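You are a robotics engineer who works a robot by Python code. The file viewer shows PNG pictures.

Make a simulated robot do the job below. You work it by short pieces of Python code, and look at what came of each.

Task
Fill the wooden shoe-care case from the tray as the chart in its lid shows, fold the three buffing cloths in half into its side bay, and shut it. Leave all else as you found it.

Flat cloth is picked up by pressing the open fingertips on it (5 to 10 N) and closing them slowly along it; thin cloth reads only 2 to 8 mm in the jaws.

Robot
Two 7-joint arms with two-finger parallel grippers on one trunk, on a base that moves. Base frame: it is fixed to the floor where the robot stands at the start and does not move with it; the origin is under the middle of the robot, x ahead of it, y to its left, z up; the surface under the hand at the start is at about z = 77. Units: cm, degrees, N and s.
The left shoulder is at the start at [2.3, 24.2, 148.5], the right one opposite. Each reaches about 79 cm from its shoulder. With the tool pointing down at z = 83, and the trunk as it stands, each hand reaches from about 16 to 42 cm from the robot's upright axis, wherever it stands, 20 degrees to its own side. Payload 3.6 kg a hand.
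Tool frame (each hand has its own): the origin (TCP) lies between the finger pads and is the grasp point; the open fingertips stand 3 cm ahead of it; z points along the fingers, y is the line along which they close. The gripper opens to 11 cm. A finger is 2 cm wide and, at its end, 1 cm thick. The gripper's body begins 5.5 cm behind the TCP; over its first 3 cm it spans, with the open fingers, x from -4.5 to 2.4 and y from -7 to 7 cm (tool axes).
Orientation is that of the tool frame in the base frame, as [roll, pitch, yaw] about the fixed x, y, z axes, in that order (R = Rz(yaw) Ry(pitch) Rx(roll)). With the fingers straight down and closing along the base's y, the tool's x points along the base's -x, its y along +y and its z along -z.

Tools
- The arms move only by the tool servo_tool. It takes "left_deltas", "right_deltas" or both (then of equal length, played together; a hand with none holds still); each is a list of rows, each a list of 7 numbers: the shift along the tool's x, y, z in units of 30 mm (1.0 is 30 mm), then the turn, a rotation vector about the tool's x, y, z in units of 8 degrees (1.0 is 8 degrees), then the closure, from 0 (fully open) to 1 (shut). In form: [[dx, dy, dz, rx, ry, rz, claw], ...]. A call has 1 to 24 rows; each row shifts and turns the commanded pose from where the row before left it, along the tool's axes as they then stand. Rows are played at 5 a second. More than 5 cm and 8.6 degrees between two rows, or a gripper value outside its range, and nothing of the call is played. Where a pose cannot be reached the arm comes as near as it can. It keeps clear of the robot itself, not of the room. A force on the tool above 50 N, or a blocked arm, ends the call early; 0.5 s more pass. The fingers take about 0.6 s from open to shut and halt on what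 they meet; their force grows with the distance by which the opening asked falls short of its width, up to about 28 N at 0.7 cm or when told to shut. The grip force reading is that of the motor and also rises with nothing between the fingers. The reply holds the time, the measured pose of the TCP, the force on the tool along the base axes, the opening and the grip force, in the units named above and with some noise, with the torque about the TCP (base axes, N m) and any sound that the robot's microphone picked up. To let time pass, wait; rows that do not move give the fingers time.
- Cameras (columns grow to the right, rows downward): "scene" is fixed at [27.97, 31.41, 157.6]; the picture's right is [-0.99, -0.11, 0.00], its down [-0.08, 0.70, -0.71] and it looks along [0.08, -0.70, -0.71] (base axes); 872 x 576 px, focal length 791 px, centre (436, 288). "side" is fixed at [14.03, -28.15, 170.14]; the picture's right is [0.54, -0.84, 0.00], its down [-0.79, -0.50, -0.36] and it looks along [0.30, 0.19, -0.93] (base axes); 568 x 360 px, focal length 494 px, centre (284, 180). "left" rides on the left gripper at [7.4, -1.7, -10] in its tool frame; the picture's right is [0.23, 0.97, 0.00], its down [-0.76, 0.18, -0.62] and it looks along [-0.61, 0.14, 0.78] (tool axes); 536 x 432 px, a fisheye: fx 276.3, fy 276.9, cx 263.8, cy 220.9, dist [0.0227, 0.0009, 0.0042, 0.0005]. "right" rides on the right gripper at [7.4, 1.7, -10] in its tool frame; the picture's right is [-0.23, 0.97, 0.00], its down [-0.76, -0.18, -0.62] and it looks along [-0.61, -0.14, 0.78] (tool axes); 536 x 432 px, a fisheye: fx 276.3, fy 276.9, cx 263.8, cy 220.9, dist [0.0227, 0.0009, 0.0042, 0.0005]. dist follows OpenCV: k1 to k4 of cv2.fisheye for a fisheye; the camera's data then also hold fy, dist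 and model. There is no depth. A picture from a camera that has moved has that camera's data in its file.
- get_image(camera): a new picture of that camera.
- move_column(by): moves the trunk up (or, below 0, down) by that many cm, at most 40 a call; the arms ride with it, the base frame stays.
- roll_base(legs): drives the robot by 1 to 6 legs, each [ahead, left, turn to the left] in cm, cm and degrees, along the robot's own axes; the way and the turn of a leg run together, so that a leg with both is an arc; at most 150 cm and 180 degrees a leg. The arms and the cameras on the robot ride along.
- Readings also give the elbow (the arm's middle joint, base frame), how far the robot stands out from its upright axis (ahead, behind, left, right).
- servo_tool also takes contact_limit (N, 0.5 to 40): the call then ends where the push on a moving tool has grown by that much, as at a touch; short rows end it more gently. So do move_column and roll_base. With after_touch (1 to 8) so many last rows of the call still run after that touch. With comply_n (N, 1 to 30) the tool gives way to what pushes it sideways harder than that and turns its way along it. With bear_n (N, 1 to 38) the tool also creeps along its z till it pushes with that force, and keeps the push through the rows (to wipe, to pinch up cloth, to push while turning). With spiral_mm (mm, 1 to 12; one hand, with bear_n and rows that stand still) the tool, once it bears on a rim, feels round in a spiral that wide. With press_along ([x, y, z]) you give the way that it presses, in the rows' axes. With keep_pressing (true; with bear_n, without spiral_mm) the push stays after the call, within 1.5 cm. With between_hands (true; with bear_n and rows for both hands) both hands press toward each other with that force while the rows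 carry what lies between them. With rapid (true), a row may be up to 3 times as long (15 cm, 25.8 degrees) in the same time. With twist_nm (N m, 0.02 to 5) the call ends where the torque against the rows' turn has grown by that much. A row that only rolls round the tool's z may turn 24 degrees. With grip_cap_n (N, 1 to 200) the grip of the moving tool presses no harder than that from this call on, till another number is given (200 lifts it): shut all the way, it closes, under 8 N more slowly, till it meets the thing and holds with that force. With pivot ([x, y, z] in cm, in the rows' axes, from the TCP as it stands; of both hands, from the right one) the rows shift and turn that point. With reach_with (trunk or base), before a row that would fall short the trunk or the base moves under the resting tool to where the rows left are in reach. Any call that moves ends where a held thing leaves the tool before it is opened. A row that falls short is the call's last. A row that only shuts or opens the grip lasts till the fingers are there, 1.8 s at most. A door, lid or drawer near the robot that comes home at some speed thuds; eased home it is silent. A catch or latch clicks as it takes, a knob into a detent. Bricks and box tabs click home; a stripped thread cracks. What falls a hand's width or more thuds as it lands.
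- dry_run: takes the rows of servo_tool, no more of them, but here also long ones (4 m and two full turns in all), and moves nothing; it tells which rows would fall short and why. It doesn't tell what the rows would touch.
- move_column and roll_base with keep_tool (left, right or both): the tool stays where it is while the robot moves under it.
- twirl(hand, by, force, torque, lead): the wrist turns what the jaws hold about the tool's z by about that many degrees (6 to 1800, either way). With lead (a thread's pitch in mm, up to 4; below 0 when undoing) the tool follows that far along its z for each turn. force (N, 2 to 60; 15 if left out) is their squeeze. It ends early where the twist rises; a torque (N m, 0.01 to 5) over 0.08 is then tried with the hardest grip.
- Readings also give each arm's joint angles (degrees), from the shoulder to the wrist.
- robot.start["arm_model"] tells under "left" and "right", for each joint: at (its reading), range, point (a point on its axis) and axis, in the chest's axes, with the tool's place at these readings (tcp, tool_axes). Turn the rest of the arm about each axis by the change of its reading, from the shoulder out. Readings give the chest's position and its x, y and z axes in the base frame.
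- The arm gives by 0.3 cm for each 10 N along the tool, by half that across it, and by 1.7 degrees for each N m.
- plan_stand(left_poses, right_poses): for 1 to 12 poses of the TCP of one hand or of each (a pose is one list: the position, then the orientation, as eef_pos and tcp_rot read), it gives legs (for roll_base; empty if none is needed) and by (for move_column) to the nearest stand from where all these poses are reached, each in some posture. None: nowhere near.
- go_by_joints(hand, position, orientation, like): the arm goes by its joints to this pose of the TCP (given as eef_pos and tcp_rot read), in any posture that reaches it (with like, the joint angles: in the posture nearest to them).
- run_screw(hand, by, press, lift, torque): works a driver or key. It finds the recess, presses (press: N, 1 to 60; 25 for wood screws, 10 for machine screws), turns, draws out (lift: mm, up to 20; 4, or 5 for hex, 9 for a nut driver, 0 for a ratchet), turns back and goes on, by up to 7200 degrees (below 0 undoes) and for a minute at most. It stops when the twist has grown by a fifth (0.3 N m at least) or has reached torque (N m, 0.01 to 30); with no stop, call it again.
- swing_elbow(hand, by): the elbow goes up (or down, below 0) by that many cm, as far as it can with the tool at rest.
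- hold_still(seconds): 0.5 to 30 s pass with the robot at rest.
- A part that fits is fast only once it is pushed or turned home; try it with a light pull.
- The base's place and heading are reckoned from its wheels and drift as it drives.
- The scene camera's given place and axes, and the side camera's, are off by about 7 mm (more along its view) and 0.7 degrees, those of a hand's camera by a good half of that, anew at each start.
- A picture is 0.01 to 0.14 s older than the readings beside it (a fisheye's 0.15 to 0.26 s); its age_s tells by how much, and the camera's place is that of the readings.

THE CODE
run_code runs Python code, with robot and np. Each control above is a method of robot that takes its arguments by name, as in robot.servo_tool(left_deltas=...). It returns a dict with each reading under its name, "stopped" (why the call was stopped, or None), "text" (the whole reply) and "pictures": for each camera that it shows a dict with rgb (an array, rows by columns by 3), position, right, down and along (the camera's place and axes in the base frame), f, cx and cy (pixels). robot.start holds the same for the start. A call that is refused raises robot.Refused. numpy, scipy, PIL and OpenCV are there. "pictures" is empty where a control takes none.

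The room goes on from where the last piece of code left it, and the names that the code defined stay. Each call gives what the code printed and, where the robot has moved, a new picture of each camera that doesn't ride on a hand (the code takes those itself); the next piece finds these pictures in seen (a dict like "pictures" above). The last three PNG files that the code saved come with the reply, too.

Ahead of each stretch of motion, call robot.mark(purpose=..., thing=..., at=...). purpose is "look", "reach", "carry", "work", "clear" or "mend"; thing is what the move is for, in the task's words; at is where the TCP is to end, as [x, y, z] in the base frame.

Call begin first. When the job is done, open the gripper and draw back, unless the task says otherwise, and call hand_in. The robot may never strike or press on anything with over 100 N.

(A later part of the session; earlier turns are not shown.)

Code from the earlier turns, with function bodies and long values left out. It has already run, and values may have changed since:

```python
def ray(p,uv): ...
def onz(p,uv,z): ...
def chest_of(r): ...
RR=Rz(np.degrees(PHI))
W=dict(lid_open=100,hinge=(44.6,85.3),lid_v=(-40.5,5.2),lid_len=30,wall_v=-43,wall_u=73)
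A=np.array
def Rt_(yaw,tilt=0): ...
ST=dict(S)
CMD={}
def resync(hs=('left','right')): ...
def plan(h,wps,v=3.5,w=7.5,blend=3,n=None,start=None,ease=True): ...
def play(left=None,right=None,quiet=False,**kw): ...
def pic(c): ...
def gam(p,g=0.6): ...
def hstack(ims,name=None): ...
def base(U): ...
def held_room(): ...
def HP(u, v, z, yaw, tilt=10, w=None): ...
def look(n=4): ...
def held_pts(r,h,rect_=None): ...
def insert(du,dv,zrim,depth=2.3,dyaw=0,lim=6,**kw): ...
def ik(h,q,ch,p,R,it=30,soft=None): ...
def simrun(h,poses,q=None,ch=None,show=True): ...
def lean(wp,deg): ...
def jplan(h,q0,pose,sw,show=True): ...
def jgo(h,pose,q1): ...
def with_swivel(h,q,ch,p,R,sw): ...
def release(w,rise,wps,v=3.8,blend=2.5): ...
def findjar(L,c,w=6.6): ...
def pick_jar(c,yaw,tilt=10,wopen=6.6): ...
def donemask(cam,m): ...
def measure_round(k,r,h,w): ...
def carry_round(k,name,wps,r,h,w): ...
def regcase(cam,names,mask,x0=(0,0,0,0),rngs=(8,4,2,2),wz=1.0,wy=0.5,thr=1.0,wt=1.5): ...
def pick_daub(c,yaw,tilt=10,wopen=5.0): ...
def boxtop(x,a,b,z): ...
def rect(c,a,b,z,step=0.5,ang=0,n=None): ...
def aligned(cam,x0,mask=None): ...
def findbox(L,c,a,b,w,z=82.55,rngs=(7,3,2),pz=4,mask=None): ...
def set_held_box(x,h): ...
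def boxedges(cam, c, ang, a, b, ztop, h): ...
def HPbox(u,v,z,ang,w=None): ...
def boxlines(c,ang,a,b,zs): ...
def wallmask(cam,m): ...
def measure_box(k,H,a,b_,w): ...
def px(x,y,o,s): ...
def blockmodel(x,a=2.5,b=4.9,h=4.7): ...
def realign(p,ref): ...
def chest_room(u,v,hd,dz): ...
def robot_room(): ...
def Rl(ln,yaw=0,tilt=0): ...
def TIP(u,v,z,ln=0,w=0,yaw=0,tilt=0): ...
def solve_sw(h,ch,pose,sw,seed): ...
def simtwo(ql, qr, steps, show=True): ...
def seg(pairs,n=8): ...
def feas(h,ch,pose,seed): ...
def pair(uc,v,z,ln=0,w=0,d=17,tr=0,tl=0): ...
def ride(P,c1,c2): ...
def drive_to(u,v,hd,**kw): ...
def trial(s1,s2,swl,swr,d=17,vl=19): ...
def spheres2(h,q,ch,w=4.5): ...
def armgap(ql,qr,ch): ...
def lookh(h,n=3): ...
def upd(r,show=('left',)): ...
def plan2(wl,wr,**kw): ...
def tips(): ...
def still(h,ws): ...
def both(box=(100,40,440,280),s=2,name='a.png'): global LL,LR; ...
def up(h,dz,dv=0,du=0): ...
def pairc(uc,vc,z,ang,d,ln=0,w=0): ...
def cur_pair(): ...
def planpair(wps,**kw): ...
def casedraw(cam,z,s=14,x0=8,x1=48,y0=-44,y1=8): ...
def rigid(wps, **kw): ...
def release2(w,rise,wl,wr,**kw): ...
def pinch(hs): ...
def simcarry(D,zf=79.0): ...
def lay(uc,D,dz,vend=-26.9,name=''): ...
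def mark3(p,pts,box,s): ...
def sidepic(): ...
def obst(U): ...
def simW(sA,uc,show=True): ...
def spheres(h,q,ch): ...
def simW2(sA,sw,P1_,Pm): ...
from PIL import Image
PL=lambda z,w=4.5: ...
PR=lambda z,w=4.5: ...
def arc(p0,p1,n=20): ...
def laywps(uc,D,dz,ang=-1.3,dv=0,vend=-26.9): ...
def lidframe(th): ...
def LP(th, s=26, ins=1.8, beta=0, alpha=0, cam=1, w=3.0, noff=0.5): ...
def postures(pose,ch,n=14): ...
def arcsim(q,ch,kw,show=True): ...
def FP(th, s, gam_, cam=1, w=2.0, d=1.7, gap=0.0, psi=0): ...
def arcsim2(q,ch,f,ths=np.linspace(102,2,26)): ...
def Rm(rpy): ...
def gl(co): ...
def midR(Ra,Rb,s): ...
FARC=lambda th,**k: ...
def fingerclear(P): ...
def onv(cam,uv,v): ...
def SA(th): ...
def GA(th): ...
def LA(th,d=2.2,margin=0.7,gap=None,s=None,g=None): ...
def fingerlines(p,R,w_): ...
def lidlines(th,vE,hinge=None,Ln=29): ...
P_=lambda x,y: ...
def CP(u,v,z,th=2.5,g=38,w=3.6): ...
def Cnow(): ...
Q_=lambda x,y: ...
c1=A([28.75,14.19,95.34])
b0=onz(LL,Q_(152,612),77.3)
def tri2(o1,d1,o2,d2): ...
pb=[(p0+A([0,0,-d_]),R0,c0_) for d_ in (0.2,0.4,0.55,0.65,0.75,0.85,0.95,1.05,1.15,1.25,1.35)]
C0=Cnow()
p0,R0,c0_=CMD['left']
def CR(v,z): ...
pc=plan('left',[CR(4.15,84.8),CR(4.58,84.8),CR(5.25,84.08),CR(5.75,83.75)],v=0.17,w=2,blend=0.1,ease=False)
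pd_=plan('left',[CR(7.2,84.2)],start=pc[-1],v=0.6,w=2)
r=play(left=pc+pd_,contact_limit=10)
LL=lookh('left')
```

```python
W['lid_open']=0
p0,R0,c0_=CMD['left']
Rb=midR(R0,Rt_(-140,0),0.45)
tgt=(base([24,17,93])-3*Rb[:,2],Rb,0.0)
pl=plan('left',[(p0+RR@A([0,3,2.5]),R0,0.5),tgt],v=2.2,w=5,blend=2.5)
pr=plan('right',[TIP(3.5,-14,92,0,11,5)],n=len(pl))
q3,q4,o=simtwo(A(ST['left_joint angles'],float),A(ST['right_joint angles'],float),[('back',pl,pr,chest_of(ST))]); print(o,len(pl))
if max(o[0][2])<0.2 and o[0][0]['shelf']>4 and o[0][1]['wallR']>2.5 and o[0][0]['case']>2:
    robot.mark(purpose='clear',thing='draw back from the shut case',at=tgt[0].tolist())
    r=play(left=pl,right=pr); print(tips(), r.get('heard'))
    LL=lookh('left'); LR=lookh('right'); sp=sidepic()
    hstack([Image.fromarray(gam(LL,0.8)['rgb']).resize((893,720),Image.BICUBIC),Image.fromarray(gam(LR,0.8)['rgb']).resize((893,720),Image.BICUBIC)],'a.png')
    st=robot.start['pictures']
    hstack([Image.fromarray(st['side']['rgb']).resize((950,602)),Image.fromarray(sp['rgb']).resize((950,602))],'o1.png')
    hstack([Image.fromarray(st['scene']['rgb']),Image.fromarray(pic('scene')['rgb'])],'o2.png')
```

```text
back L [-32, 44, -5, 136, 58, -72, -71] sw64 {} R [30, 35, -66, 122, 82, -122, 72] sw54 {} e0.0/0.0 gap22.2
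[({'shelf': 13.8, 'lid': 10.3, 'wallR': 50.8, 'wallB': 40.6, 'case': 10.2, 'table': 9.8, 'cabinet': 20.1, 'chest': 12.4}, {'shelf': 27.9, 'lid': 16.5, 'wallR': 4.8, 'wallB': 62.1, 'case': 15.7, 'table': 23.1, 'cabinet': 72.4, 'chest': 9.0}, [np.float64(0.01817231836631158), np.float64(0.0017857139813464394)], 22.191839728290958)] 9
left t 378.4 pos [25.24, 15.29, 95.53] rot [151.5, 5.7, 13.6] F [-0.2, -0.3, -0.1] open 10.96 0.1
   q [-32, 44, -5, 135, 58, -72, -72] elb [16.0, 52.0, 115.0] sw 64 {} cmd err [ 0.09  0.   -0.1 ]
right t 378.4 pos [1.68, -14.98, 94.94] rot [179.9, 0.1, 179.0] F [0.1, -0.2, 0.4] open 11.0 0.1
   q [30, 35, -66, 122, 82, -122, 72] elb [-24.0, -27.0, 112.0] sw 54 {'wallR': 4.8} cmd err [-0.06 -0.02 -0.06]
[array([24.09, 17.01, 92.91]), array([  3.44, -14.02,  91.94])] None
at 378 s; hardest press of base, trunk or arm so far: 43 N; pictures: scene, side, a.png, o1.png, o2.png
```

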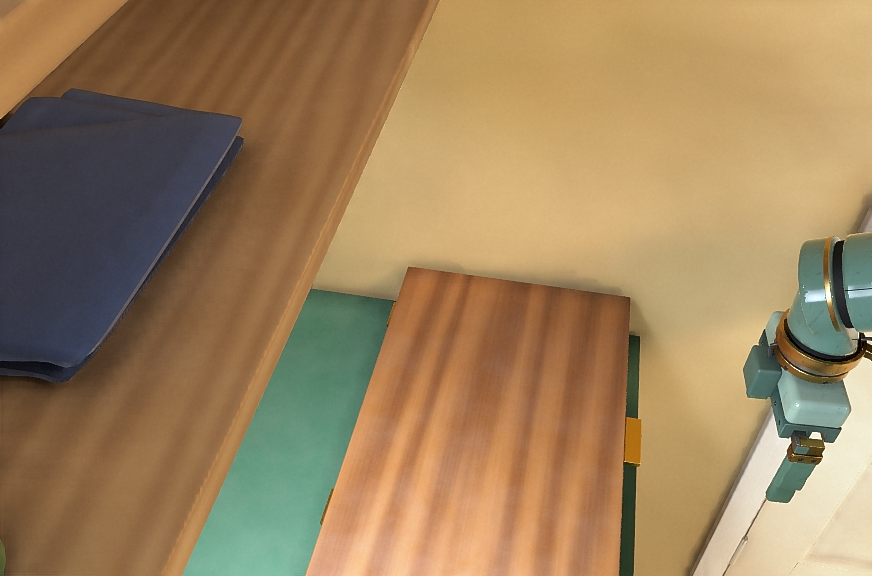

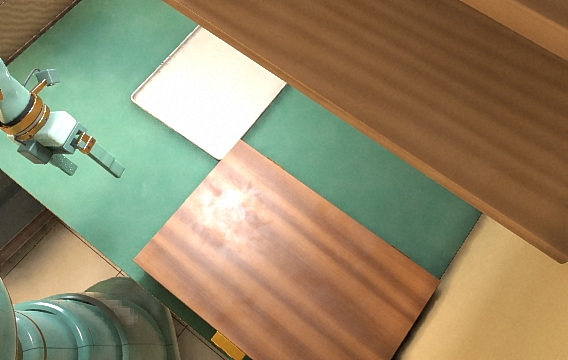

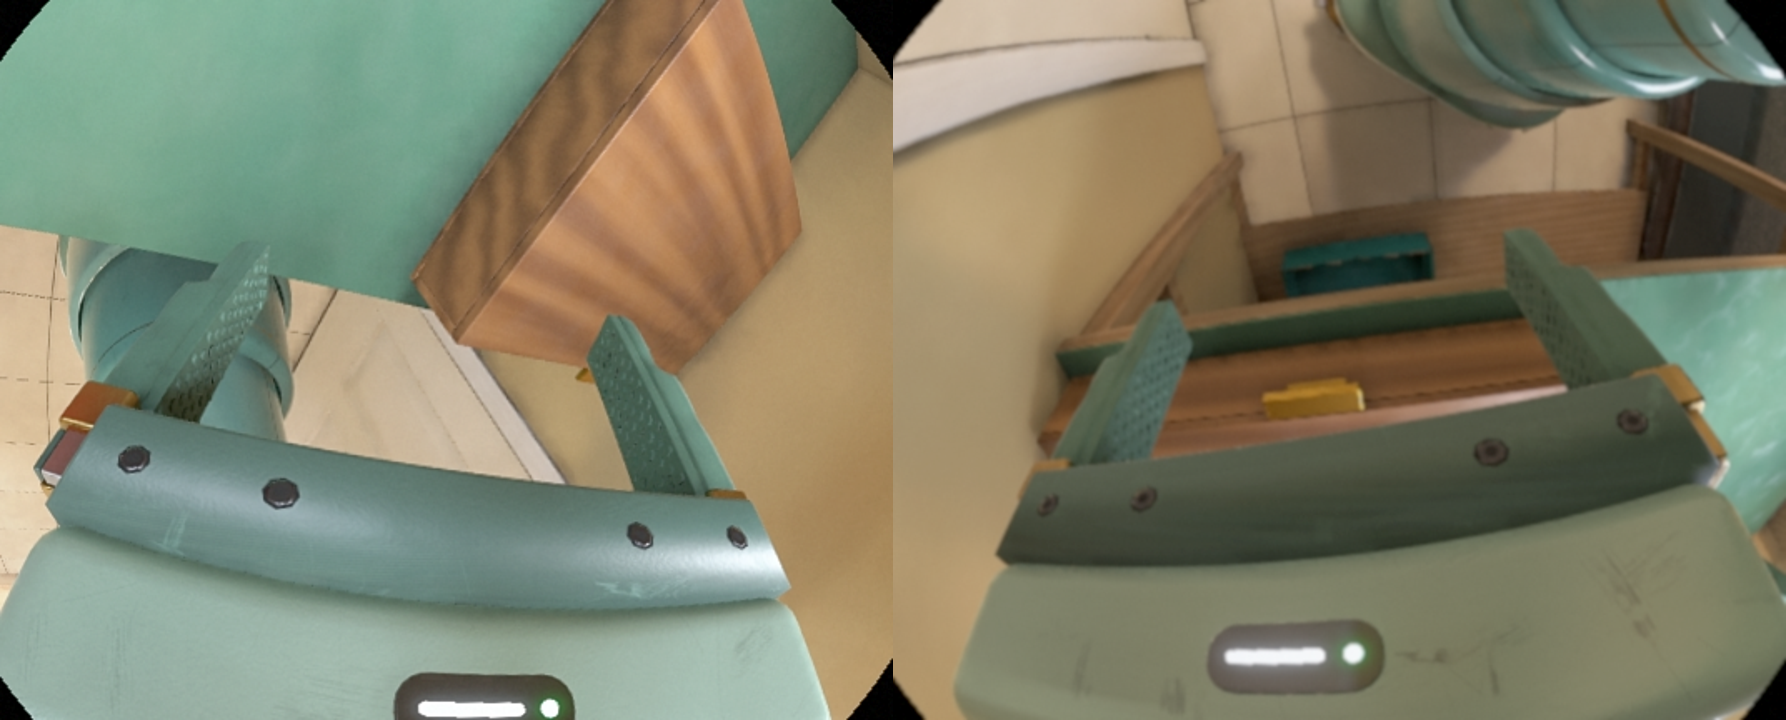

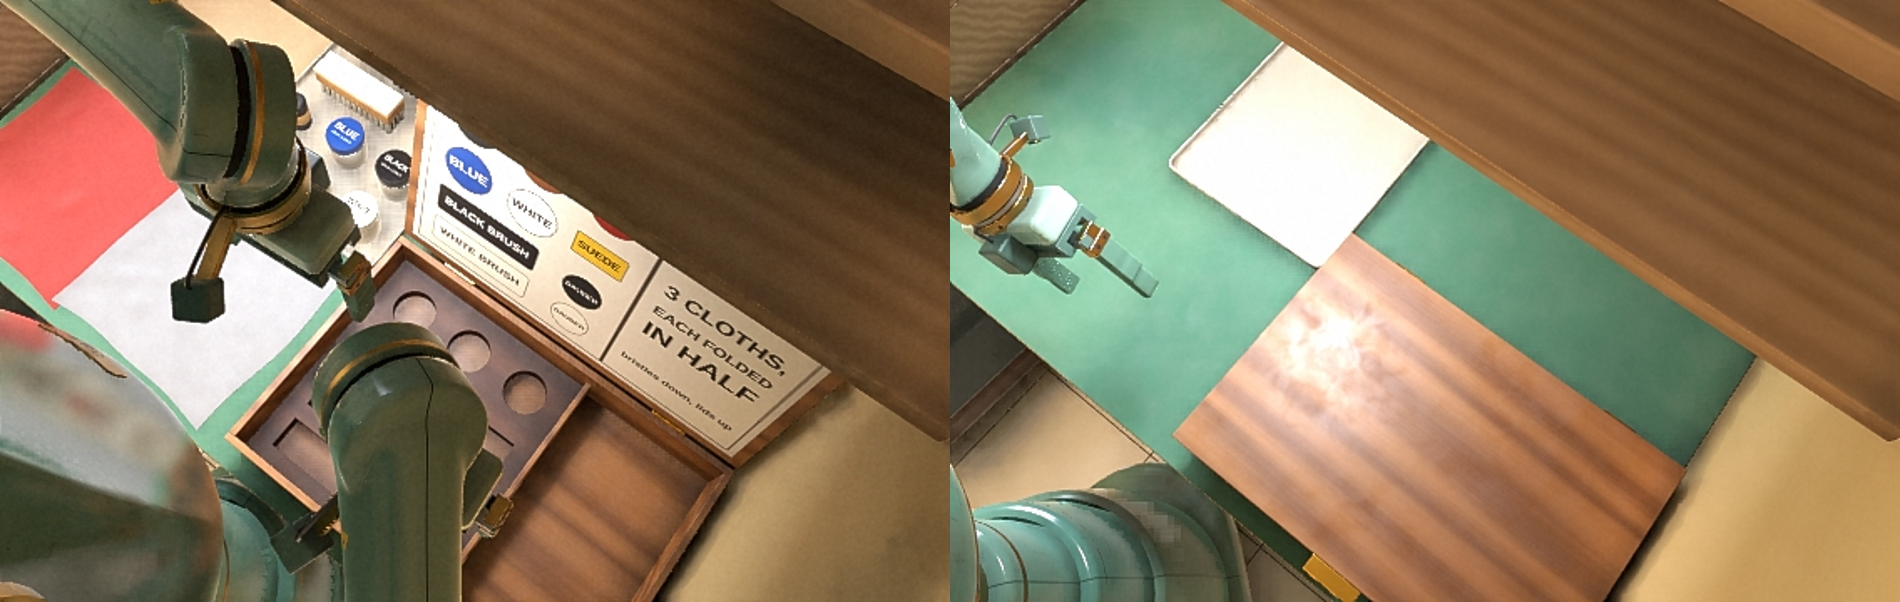

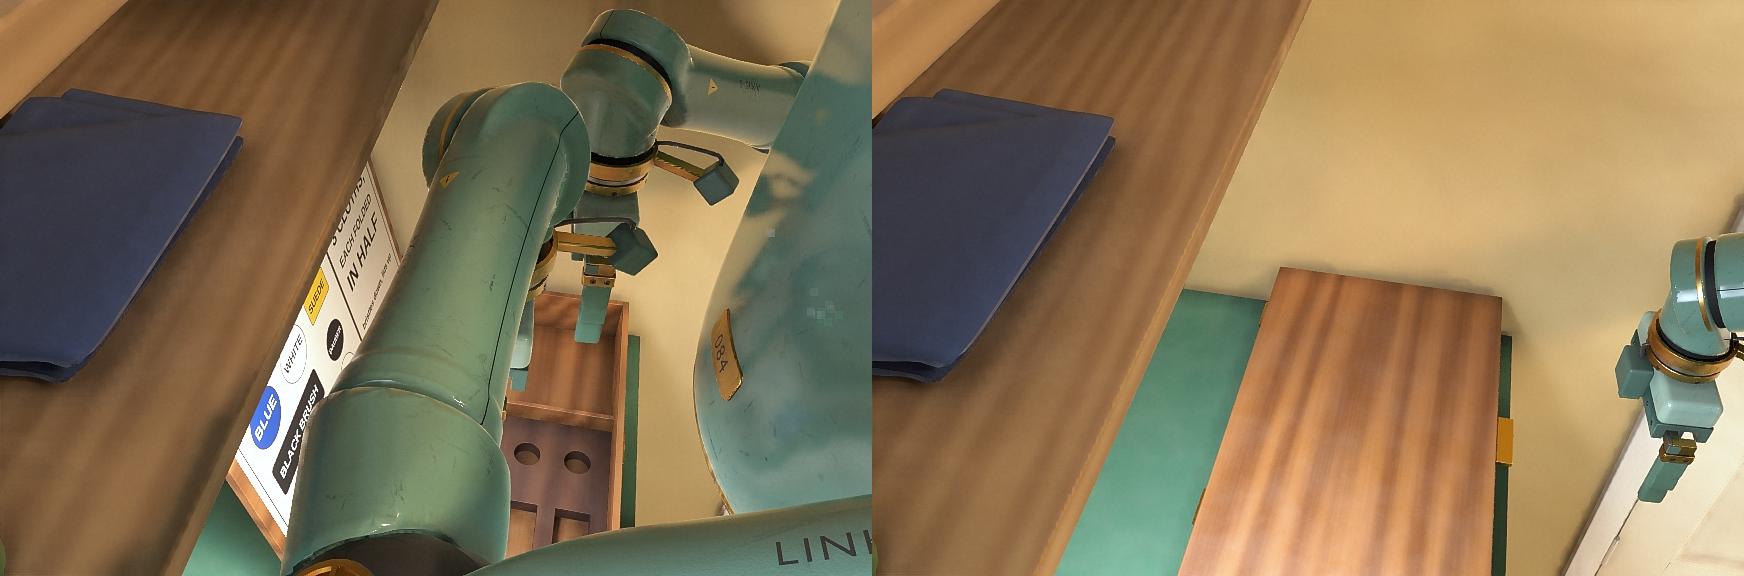

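Request:
hand_in()

```text
Handed in.
```

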